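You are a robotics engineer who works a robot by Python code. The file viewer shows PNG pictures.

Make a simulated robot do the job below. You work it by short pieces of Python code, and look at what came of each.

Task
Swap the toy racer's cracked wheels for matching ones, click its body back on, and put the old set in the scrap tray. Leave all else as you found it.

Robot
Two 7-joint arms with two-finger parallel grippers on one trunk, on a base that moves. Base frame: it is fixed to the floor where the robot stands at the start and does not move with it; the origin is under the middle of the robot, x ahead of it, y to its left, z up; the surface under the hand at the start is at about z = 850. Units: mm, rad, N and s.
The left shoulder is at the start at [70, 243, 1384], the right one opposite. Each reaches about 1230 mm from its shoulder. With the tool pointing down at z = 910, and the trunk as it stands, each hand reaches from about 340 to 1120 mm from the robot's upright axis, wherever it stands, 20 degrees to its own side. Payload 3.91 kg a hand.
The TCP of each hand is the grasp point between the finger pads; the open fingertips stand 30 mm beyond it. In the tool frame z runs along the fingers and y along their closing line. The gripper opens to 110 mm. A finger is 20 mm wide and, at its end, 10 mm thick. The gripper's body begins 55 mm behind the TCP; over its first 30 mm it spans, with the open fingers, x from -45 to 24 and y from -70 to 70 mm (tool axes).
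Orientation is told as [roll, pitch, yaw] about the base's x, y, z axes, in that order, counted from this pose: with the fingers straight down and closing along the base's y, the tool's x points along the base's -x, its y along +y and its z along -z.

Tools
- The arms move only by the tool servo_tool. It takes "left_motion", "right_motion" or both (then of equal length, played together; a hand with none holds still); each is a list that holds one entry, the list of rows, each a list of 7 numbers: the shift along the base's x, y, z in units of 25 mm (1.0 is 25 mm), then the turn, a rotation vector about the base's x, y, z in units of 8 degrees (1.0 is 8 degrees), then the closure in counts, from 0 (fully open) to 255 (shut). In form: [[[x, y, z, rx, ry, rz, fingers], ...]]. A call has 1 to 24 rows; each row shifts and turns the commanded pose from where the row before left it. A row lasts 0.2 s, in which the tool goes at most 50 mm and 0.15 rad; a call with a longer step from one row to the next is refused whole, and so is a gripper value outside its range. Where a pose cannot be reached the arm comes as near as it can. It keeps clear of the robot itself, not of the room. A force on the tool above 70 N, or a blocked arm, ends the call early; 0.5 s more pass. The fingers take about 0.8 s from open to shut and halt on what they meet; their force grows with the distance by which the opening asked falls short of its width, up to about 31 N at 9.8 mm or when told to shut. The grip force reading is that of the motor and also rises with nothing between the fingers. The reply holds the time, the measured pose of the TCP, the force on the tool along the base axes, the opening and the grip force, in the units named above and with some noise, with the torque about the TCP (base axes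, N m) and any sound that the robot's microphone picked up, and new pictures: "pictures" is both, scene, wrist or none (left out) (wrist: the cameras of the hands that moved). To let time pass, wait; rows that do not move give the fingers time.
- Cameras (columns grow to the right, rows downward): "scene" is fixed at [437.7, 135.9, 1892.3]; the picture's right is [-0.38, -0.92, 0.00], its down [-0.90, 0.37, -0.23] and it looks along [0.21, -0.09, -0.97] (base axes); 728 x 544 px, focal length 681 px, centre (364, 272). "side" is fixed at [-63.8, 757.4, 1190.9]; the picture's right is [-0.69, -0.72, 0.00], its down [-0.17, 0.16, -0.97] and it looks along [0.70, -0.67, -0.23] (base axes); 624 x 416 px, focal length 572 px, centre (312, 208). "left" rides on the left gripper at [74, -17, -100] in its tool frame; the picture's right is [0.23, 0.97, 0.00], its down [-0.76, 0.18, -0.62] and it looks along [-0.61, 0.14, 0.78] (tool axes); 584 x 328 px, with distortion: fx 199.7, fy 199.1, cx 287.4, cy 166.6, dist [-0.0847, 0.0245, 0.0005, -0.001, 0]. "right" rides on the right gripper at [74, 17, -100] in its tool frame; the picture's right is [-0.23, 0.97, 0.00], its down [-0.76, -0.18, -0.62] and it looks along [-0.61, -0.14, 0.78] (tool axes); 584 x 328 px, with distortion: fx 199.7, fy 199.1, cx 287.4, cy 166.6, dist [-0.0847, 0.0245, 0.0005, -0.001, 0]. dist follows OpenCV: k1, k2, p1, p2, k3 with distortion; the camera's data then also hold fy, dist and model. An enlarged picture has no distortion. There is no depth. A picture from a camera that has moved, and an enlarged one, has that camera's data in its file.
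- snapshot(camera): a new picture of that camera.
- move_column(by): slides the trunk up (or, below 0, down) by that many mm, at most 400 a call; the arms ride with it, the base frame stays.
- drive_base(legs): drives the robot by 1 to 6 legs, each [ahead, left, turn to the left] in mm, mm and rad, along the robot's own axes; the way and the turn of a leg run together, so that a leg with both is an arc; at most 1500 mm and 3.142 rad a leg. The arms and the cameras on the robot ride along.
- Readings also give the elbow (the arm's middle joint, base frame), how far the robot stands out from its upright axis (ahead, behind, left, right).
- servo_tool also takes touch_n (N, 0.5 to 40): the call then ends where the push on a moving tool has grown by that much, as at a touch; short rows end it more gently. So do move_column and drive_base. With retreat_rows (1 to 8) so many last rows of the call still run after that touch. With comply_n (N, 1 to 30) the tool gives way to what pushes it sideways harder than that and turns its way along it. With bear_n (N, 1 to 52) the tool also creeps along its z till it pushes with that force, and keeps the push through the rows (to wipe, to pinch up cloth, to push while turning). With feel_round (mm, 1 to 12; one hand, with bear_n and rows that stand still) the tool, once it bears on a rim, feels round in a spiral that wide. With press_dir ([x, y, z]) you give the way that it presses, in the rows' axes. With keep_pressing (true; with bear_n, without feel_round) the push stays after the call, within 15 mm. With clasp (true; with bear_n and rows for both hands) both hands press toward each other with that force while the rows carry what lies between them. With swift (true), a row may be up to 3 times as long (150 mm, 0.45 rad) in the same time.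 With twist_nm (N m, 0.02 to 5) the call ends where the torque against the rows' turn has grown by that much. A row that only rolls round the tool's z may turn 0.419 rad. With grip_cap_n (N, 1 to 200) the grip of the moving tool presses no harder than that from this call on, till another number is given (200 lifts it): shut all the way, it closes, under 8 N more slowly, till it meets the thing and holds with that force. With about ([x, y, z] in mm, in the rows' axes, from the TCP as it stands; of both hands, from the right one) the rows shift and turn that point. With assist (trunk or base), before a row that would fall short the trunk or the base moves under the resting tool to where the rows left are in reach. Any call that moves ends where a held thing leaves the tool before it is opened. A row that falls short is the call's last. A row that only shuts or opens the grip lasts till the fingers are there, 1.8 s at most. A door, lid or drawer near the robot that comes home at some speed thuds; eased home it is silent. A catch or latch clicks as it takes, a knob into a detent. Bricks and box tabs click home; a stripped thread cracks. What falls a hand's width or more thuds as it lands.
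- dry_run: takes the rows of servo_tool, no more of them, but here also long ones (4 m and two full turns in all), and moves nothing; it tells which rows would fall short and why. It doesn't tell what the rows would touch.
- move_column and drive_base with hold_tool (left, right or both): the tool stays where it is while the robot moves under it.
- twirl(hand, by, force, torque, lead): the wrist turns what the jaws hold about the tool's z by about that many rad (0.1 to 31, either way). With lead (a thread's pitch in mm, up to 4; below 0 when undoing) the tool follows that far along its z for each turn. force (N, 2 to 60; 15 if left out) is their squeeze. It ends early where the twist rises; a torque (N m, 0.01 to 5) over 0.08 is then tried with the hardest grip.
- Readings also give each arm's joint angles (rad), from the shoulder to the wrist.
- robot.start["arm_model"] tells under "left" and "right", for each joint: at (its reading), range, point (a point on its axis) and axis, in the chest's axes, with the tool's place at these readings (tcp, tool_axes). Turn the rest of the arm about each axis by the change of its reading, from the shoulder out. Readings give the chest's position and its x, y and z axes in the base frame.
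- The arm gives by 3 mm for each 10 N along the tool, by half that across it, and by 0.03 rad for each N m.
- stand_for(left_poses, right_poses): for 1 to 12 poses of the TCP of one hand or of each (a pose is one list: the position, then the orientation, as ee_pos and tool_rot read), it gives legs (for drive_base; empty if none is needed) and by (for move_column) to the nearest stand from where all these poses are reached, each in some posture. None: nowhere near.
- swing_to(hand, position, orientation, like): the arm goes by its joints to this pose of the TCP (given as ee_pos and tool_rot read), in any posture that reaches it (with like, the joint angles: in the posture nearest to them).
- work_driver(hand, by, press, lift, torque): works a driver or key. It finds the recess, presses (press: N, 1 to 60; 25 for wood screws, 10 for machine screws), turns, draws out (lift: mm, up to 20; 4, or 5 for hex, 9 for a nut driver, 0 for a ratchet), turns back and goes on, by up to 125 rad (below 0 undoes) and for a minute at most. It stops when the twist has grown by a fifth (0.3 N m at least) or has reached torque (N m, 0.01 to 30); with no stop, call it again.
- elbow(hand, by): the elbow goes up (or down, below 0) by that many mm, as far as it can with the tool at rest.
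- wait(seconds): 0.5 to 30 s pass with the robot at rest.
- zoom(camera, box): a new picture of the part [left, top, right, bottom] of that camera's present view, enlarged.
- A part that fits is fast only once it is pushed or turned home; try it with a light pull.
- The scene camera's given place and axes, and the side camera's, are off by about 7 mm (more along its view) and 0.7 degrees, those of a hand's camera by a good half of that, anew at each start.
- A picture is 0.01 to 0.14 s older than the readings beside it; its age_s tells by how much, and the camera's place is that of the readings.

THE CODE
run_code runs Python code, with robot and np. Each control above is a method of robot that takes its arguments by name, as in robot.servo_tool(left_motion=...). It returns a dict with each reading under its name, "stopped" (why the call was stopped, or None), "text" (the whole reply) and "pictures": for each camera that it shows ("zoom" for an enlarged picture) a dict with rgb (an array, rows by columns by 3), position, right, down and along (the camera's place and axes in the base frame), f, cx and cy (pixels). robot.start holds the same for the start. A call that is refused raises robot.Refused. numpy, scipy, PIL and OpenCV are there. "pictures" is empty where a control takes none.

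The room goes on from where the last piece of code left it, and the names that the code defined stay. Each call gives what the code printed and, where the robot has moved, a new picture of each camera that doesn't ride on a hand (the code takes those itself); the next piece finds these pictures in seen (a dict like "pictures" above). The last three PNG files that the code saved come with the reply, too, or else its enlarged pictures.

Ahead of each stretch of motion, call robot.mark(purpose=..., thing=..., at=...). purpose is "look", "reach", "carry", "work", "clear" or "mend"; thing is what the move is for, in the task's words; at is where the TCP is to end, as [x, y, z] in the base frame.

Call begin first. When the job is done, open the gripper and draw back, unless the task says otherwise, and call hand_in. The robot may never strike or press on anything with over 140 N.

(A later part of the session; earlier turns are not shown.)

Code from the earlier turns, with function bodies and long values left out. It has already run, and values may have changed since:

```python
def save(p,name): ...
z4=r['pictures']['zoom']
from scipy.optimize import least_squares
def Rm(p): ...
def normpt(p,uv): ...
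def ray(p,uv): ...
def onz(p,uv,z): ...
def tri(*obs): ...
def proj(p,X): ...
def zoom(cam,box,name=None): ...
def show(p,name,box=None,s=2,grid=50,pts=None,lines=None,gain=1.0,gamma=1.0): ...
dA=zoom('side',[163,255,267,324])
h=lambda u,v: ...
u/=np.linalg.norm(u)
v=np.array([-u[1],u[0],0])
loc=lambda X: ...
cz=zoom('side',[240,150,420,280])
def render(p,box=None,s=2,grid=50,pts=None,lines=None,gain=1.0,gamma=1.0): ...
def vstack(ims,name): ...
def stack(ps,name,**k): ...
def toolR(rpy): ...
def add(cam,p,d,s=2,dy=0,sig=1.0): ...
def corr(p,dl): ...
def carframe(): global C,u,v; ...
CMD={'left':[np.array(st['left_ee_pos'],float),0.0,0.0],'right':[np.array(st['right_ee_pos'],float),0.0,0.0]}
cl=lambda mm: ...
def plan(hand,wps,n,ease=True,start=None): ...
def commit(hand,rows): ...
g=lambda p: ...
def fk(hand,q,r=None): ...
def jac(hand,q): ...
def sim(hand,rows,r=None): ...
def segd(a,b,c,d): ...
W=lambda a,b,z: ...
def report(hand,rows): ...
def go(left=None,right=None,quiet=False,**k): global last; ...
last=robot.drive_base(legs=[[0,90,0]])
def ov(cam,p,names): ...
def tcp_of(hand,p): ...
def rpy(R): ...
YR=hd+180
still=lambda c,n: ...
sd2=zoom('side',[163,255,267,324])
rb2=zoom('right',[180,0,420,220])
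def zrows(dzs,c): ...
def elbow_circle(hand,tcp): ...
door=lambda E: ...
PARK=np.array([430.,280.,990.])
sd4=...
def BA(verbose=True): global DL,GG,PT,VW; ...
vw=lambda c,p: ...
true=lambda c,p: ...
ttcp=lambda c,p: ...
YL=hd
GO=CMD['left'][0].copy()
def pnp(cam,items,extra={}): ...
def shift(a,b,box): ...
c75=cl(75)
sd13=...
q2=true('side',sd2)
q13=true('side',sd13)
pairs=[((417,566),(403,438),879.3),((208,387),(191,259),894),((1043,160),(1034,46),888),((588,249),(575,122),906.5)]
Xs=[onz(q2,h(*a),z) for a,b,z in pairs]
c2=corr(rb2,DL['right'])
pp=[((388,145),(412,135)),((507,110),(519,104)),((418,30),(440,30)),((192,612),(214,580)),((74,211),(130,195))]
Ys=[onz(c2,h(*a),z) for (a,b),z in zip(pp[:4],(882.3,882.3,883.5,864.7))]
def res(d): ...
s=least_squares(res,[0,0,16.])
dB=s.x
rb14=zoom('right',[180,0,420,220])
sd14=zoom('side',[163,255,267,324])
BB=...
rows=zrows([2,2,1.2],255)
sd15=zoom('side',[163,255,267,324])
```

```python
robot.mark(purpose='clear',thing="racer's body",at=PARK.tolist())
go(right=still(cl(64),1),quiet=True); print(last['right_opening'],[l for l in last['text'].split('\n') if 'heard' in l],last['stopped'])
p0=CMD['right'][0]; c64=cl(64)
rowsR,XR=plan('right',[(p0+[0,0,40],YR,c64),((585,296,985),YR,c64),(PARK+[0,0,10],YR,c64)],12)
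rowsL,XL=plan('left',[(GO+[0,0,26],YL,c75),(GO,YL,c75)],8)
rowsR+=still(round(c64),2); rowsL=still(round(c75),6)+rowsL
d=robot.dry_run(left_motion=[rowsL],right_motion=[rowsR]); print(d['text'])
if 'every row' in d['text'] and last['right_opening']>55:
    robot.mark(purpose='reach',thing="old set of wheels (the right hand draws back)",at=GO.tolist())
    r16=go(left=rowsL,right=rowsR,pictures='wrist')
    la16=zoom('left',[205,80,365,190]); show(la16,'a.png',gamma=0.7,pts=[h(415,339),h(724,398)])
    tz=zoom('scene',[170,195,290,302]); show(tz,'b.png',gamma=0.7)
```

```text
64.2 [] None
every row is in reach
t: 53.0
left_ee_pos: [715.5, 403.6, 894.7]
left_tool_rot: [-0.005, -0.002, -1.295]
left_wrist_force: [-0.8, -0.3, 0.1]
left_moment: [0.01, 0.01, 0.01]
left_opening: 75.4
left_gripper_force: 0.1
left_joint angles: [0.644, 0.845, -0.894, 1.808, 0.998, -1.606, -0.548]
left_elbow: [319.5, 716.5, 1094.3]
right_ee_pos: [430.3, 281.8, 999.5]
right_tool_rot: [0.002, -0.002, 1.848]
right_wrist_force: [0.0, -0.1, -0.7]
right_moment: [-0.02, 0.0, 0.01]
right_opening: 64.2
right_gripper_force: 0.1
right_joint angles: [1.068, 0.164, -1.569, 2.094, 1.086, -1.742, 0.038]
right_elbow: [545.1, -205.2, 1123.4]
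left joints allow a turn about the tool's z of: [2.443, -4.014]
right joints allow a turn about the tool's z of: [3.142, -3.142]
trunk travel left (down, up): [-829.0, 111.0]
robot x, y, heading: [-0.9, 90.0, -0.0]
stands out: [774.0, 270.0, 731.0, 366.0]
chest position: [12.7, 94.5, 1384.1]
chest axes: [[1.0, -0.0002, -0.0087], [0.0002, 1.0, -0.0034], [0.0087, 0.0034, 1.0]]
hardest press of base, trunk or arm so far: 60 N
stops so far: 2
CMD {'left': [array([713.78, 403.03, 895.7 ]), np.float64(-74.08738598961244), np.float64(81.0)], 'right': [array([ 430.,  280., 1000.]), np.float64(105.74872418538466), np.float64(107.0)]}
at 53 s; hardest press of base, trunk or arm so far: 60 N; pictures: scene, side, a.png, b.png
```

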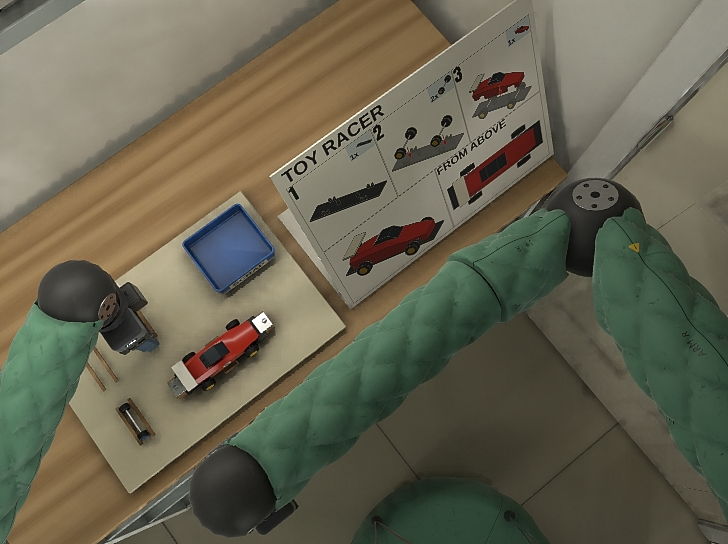

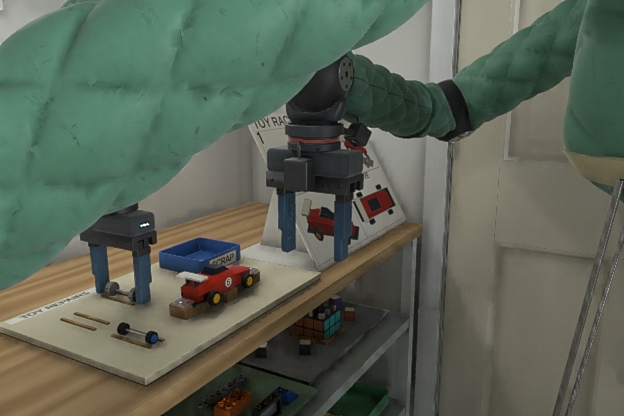

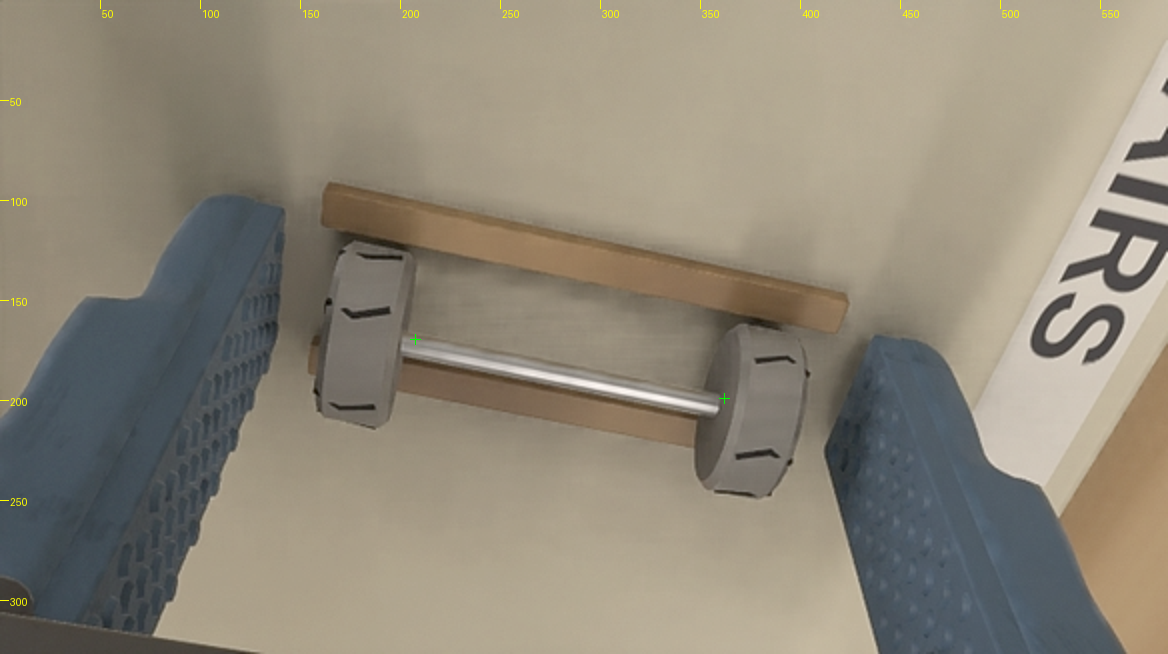

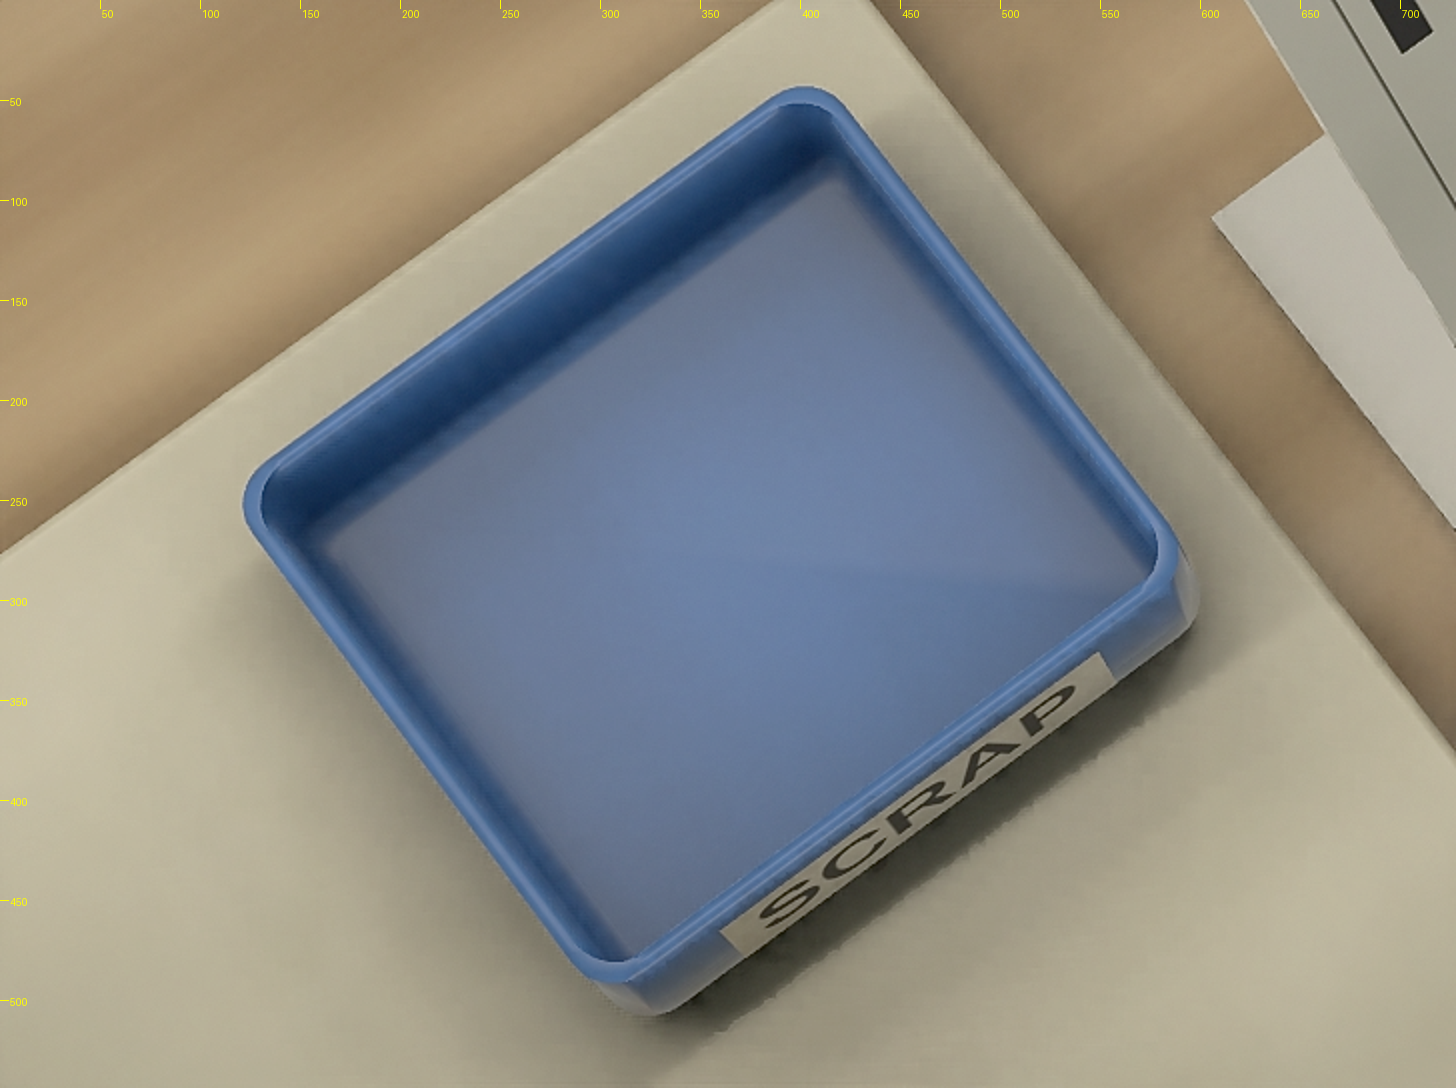

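```python
qt=true('scene',tz); qs=true('side',sd4)
for a,b in [((720,931),(550,240)),((1098,652),(793,140)),((740,956),(555,347)),((1117,680),(794,240))]: X,e=tri((qt,h(*a)),(qs,h(*b))); print('label',loc(X),e)
X,e=tri((qt,h(612,972)),(qs,h(470,240))); print('rim',loc(X),e); zr=X[2]
for q in [(290,459),(770,114),(845,130),(1145,514),(1130,606),(660,944),(570,935),(280,547)]: print(loc(onz(qt,h(*q),zr)))
print('floor corner',loc(tri((qt,h(838,155)),(qs,h(462,143)))[0]))
GT=W(105,125,899)
rowsT,X=plan('left',[(GO+[0,0,20],YL,255),(W(-40,121,945),YL,255),(W(80,124,946),YL,255),(GT+[0,0,28],YL,255),(GT,YL,255)],14)
report('left',rowsT)
```

```text
label [ 69.86  74.56 887.44] [0.0, 0.0]
label [139.83  74.61 887.09] [0.1, 0.1]
label [ 69.66  74.91 867.54] [0.5, 0.5]
label [140.18  75.22 867.09] [0.1, 0.1]
rim [ 53.58  78.37 891.44] [0.3, 0.3]
[ 60.89 172.99 891.44]
[149.99 173.05 891.44]
[157.55 163.89 891.44]
[157.87  86.44 891.44]
[147.63  76.23 891.44]
[ 61.83  77.22 891.44]
[ 52.04  86.58 891.44]
[ 51.87 162.53 891.44]
floor corner [155.66 170.49 867.09]
tcp [-75. 122. 900.] elbow [-486. -174. 1096.] fore-card 274 hand-card 274 [ 0.65  0.85 -0.89  1.81  1.   -1.61 -0.55]
tcp [-75. 122. 913.] elbow [-487. -171. 1101.] fore-card 274 hand-card 274 [ 0.66  0.85 -0.88  1.83  1.01 -1.63 -0.54]
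tcp [-67. 122. 929.] elbow [-483. -165. 1103.] fore-card 267 hand-card 266 [ 0.68  0.84 -0.88  1.84  1.02 -1.66 -0.53]
tcp [-47. 123. 943.] elbow [-467. -155. 1101.] fore-card 247 hand-card 246 [ 0.7   0.81 -0.88  1.84  1.02 -1.69 -0.5 ]
tcp [-27. 123. 944.] elbow [-452. -147. 1095.] fore-card 228 hand-card 227 [ 0.72  0.78 -0.89  1.83  1.01 -1.7  -0.49]
tcp [ -6. 124. 945.] elbow [-434. -139. 1090.] fore-card 208 hand-card 206 [ 0.73  0.75 -0.91  1.82  1.   -1.72 -0.47]
tcp [ 16. 124. 945.] elbow [-415. -131. 1085.] fore-card 186 hand-card 183 [ 0.74  0.71 -0.92  1.8   0.99 -1.73 -0.46]
tcp [ 39. 125. 945.] elbow [-396. -124. 1080.] fore-card 164 hand-card 161 [ 0.76  0.67 -0.93  1.78  0.98 -1.74 -0.44]
tcp [ 61. 125. 945.] elbow [-377. -117. 1076.] fore-card 143 hand-card 140 [ 0.77  0.64 -0.94  1.76  0.97 -1.75 -0.43]
tcp [ 81. 126. 945.] elbow [-359. -111. 1073.] fore-card 124 hand-card 120 [ 0.79  0.6  -0.95  1.74  0.96 -1.75 -0.42]
tcp [101. 127. 933.] elbow [-340. -108. 1067.] fore-card 102 hand-card 100 [ 0.79  0.57 -0.97  1.71  0.94 -1.74 -0.41]
tcp [105. 127. 917.] elbow [-337. -111. 1062.] fore-card 97 hand-card 97 [ 0.78  0.56 -0.98  1.69  0.93 -1.72 -0.42]
tcp [105. 127. 904.] elbow [-336. -114. 1057.] fore-card 97 hand-card 97 [ 0.77  0.56 -0.98  1.67  0.92 -1.7  -0.43]
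tcp [105. 127. 898.] elbow [-336. -115. 1056.] fore-card 98 hand-card 98 [ 0.77  0.55 -0.98  1.67  0.91 -1.7  -0.43]
max step 24.59244877281226 0.0
at 53 s; hardest press of base, trunk or arm so far: 60 N; pictures: none, as the robot has not moved
```

```python
go(left=still(255,1),quiet=True); print(last['left_opening'],last['left_gripper_force'],last['left_wrist_force'],last['stopped'])
GT=W(99,124,898.8); YT=YL+38
if 55<last['left_opening']<60:
    rowsT,X=plan('left',[(GO+[0,0,20],YL,255),(W(-40,121,945),YL+8,255),(W(75,124,946),YT-4,255),(GT+[0,0,28],YT,255),(GT,YT,255)],15)
    robot.mark(purpose='carry',thing="old set of wheels, to the scrap tray",at=GT.tolist())
    r17=go(left=rowsT,pictures='wrist'); show(r17['pictures']['left'],'a.png',gamma=0.8)
    sd17=zoom('side',[150,222,254,291]); show(sd17,'b.png',gamma=0.7)
```

```text
57.3 31.7 [1.9, -0.6, 1.7] None
t: 57.4
left_ee_pos: [765.1, 238.2, 898.4]
left_tool_rot: [-0.004, -0.003, -0.633]
left_wrist_force: [0.0, 0.0, 1.5]
left_moment: [-0.09, 0.04, 0.02]
left_opening: 57.3
left_gripper_force: 31.4
left_joint angles: [0.691, 0.525, -0.874, 1.684, 0.841, -1.749, 0.182]
left_elbow: [394.8, 577.6, 1027.0]
right_ee_pos: [430.5, 281.6, 999.5]
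right_tool_rot: [0.002, -0.002, 1.848]
right_wrist_force: [1.0, -0.2, -0.5]
right_moment: [0.02, 0.0, -0.02]
right_opening: 64.2
right_gripper_force: 0.1
right_joint angles: [1.068, 0.161, -1.569, 2.093, 1.086, -1.744, 0.04]
right_elbow: [544.5, -203.2, 1128.1]
left joints allow a turn about the tool's z of: [3.316, -3.142]
trunk travel left (down, up): [-829.0, 111.0]
robot x, y, heading: [-0.9, 90.0, -0.0]
stands out: [826.0, 270.0, 589.0, 367.0]
chest position: [13.3, 92.8, 1384.3]
chest axes: [[1.0, -0.0003, -0.0093], [0.0003, 1.0, -0.002], [0.0093, 0.002, 1.0]]
hardest press of base, trunk or arm so far: 60 N
stops so far: 2
CMD {'left': [array([765.35, 236.97, 898.8 ]), np.float64(-36.08738598961244), np.float64(255.0)], 'right': [array([ 430.,  280., 1000.]), np.float64(105.74872418538466), np.float64(107.0)]}
at 57 s; hardest press of base, trunk or arm so far: 60 N; pictures: scene, side, a.png, b.png
```

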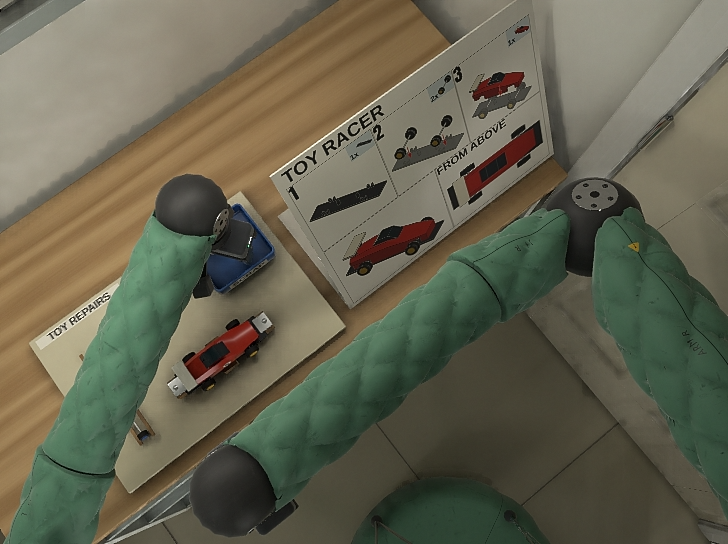

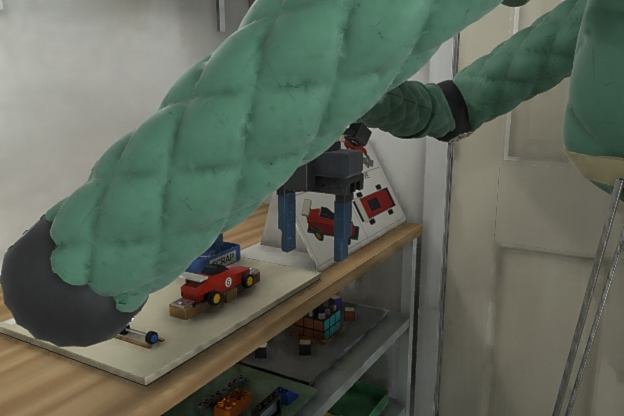

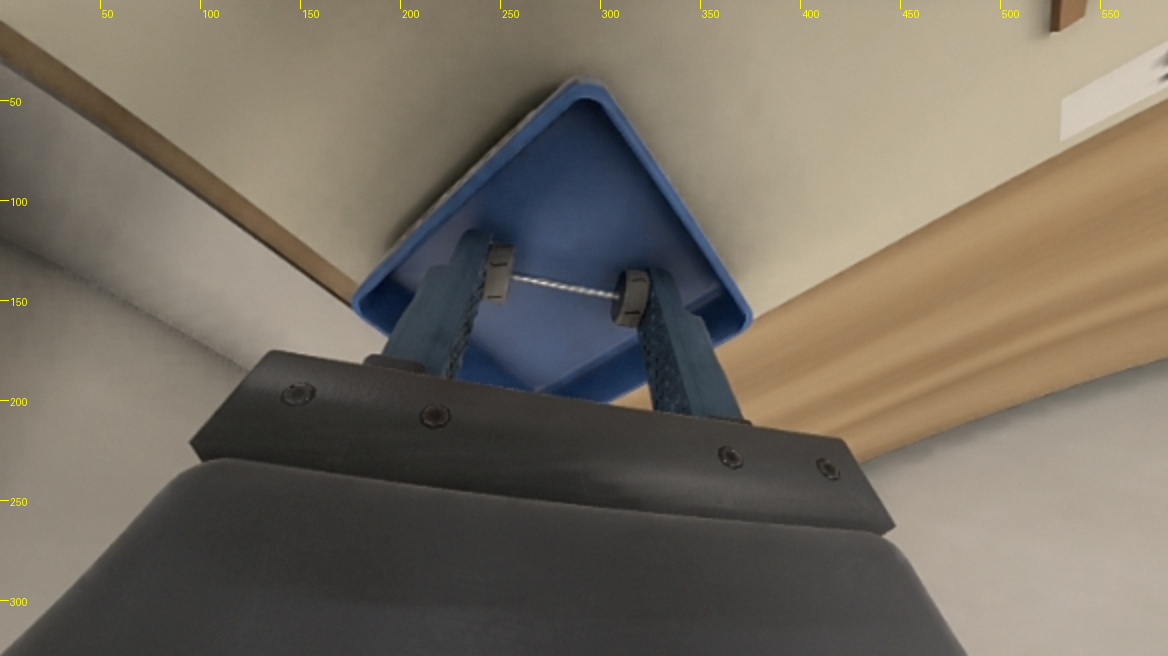

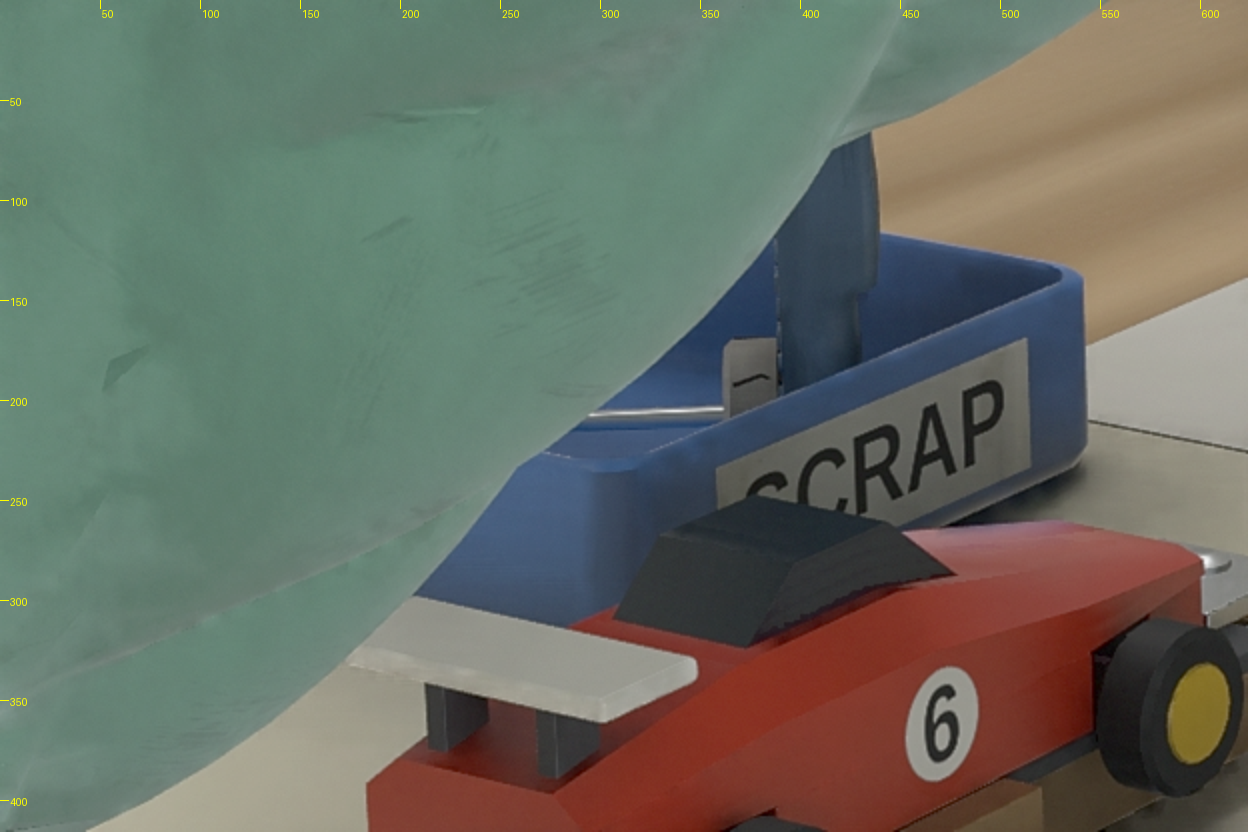

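```python
END=W(-40,125,1020)
robot.mark(purpose='clear',thing="old set of wheels",at=END.tolist())
go(left=still(cl(66),1),quiet=True); print(last['left_opening'],last['left_wrist_force'],last['stopped'],[l for l in last['text'].split('\n') if 'heard' in l])
rows,X=plan('left',[(GT+[0,0,40],YT,cl(66)),(W(70,124,985),YT,cl(85)),(END,YT,0)],11)
r18=go(left=rows)
f1=zoom('scene',[150,195,330,410]); show(f1,'a.png',gamma=0.8,grid=0)
f2=zoom('side',[163,255,267,324]); vstack([render(p_,box=[30,40,600,340],gamma=0.6) for p_ in (f2,dA)],'b.png')
for k,b in {**BB,'six':[365,130,415,195]}.items(): print(k,shift(dA,f2,b))
f3=zoom('side',[240,150,420,280]); print('card',shift(cz,f3,[420,100,560,260]))
f4=zoom('side',[50,275,180,360]); print('blue set',shift(z4,f4,[310,220,530,345]))
```

```text
66.5 [0.2, 0.0, -0.9] None []
t: 60.8
left_ee_pos: [727.5, 371.7, 1017.8]
left_tool_rot: [-0.004, 0.001, -0.635]
left_wrist_force: [0.3, -1.3, 0.0]
left_moment: [0.03, 0.05, 0.02]
left_opening: 108.1
left_gripper_force: 0.2
left_joint angles: [0.785, 0.822, -0.862, 1.892, 1.103, -1.784, 0.197]
left_elbow: [363.4, 709.3, 1126.1]
right_ee_pos: [430.5, 281.7, 999.5]
right_tool_rot: [0.002, -0.002, 1.848]
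right_wrist_force: [0.7, 0.1, -0.9]
right_moment: [-0.04, 0.02, 0.03]
right_opening: 64.2
right_gripper_force: 0.0
right_joint angles: [1.068, 0.162, -1.567, 2.094, 1.087, -1.744, 0.038]
right_elbow: [543.0, -202.5, 1123.9]
left joints allow a turn about the tool's z of: [3.316, -2.967]
trunk travel left (down, up): [-829.0, 111.0]
robot x, y, heading: [-0.9, 90.0, -0.0]
stands out: [790.0, 270.0, 722.0, 367.0]
chest position: [13.2, 93.3, 1382.2]
chest axes: [[1.0, -0.0002, -0.009], [0.0002, 1.0, -0.0032], [0.009, 0.0032, 1.0]]
hardest press of base, trunk or arm so far: 60 N
stops so far: 2
CMD {'left': [array([ 728.2 ,  370.92, 1020.  ]), np.float64(-36.08738598961244), np.float64(0.0)], 'right': [array([ 430.,  280., 1000.]), np.float64(105.74872418538466), np.float64(107.0)]}
spoiler (array([2.68, 1.01]), 0.994)
rear (array([2.62, 0.97]), 0.995)
nose (array([2.1 , 0.19]), 0.989)
chassis rear (array([0.75, 0.62]), 0.964)
plate (array([ 1.24, -0.04]), 0.928)
six (array([2.65, 0.91]), 0.998)
card (array([-0.01,  0.04]), 0.993)
blue set (array([0.54, 0.11]), 0.993)
at 61 s; hardest press of base, trunk or arm so far: 60 N; pictures: scene, side, a.png, b.png
```

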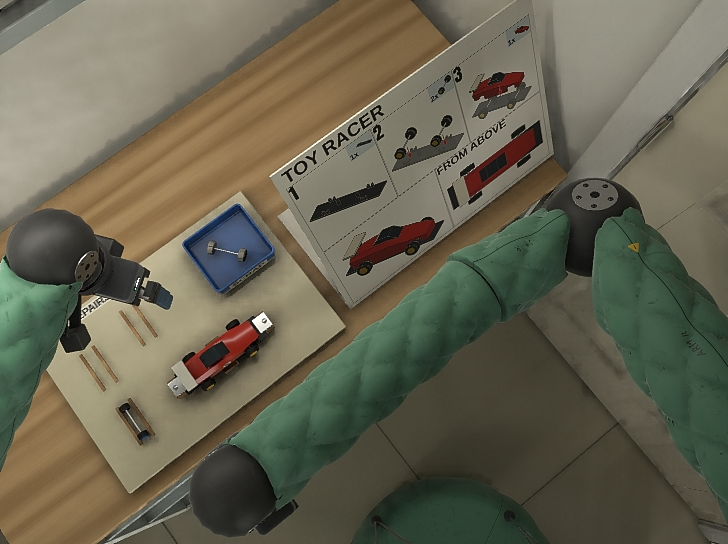

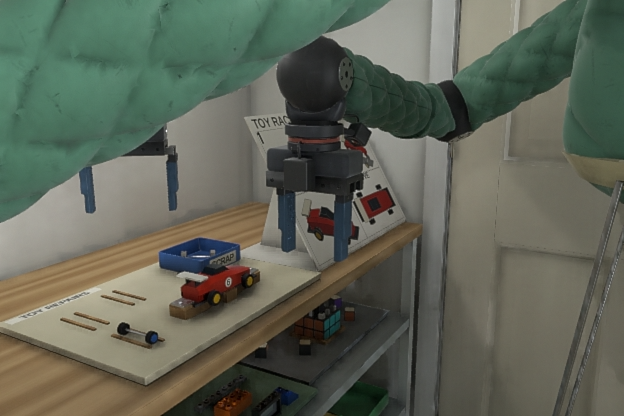

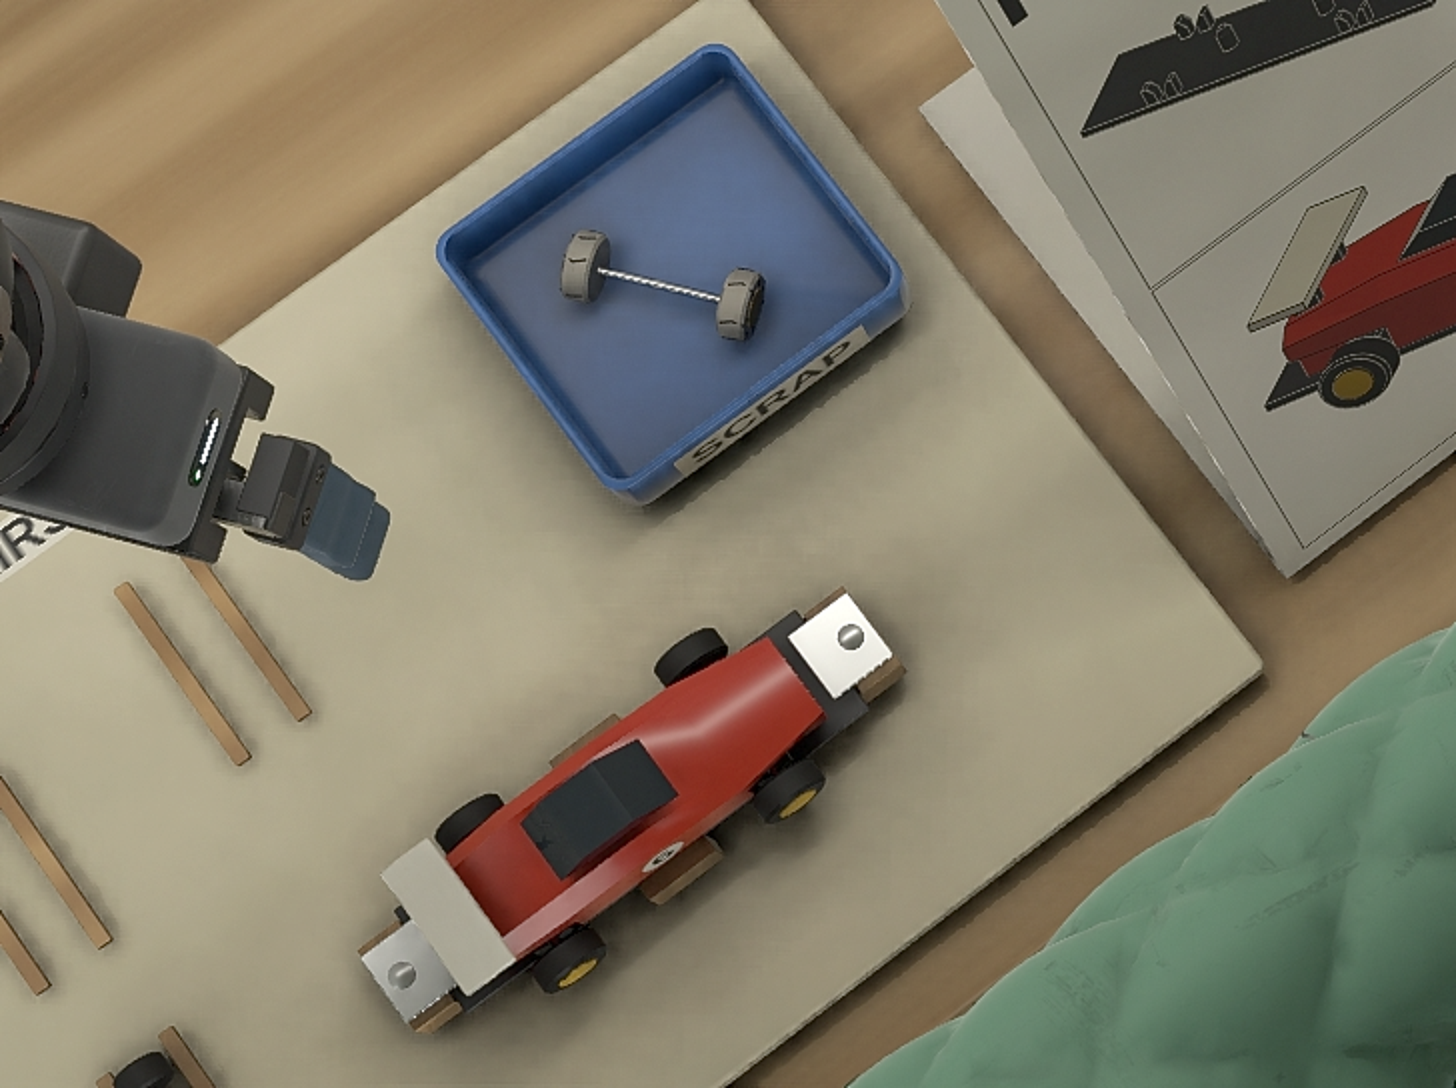

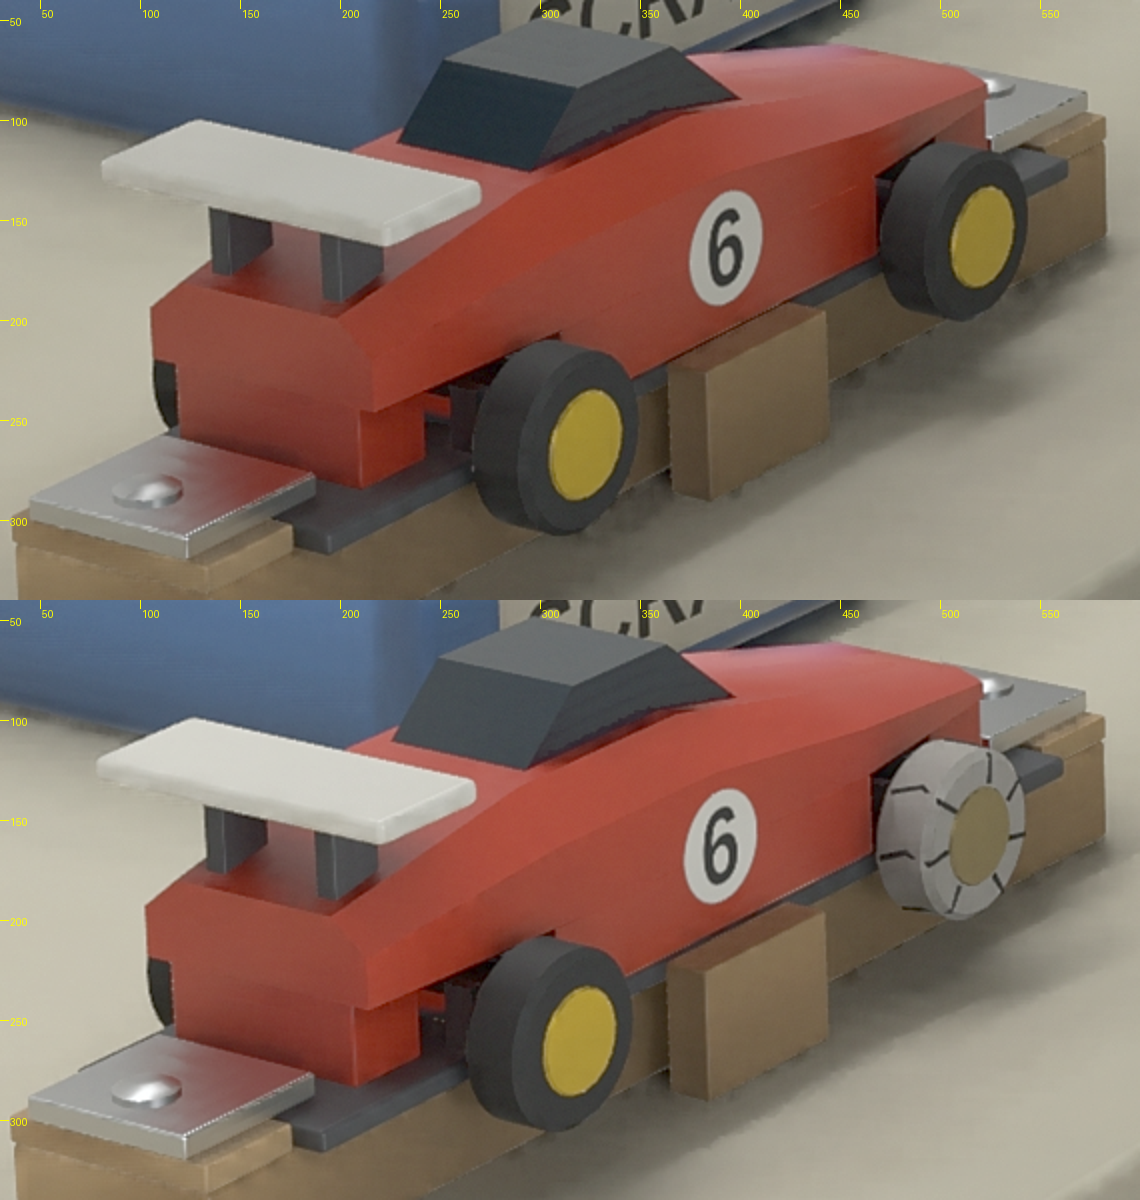

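Request:
hand_in()

```text
Handed in.
```

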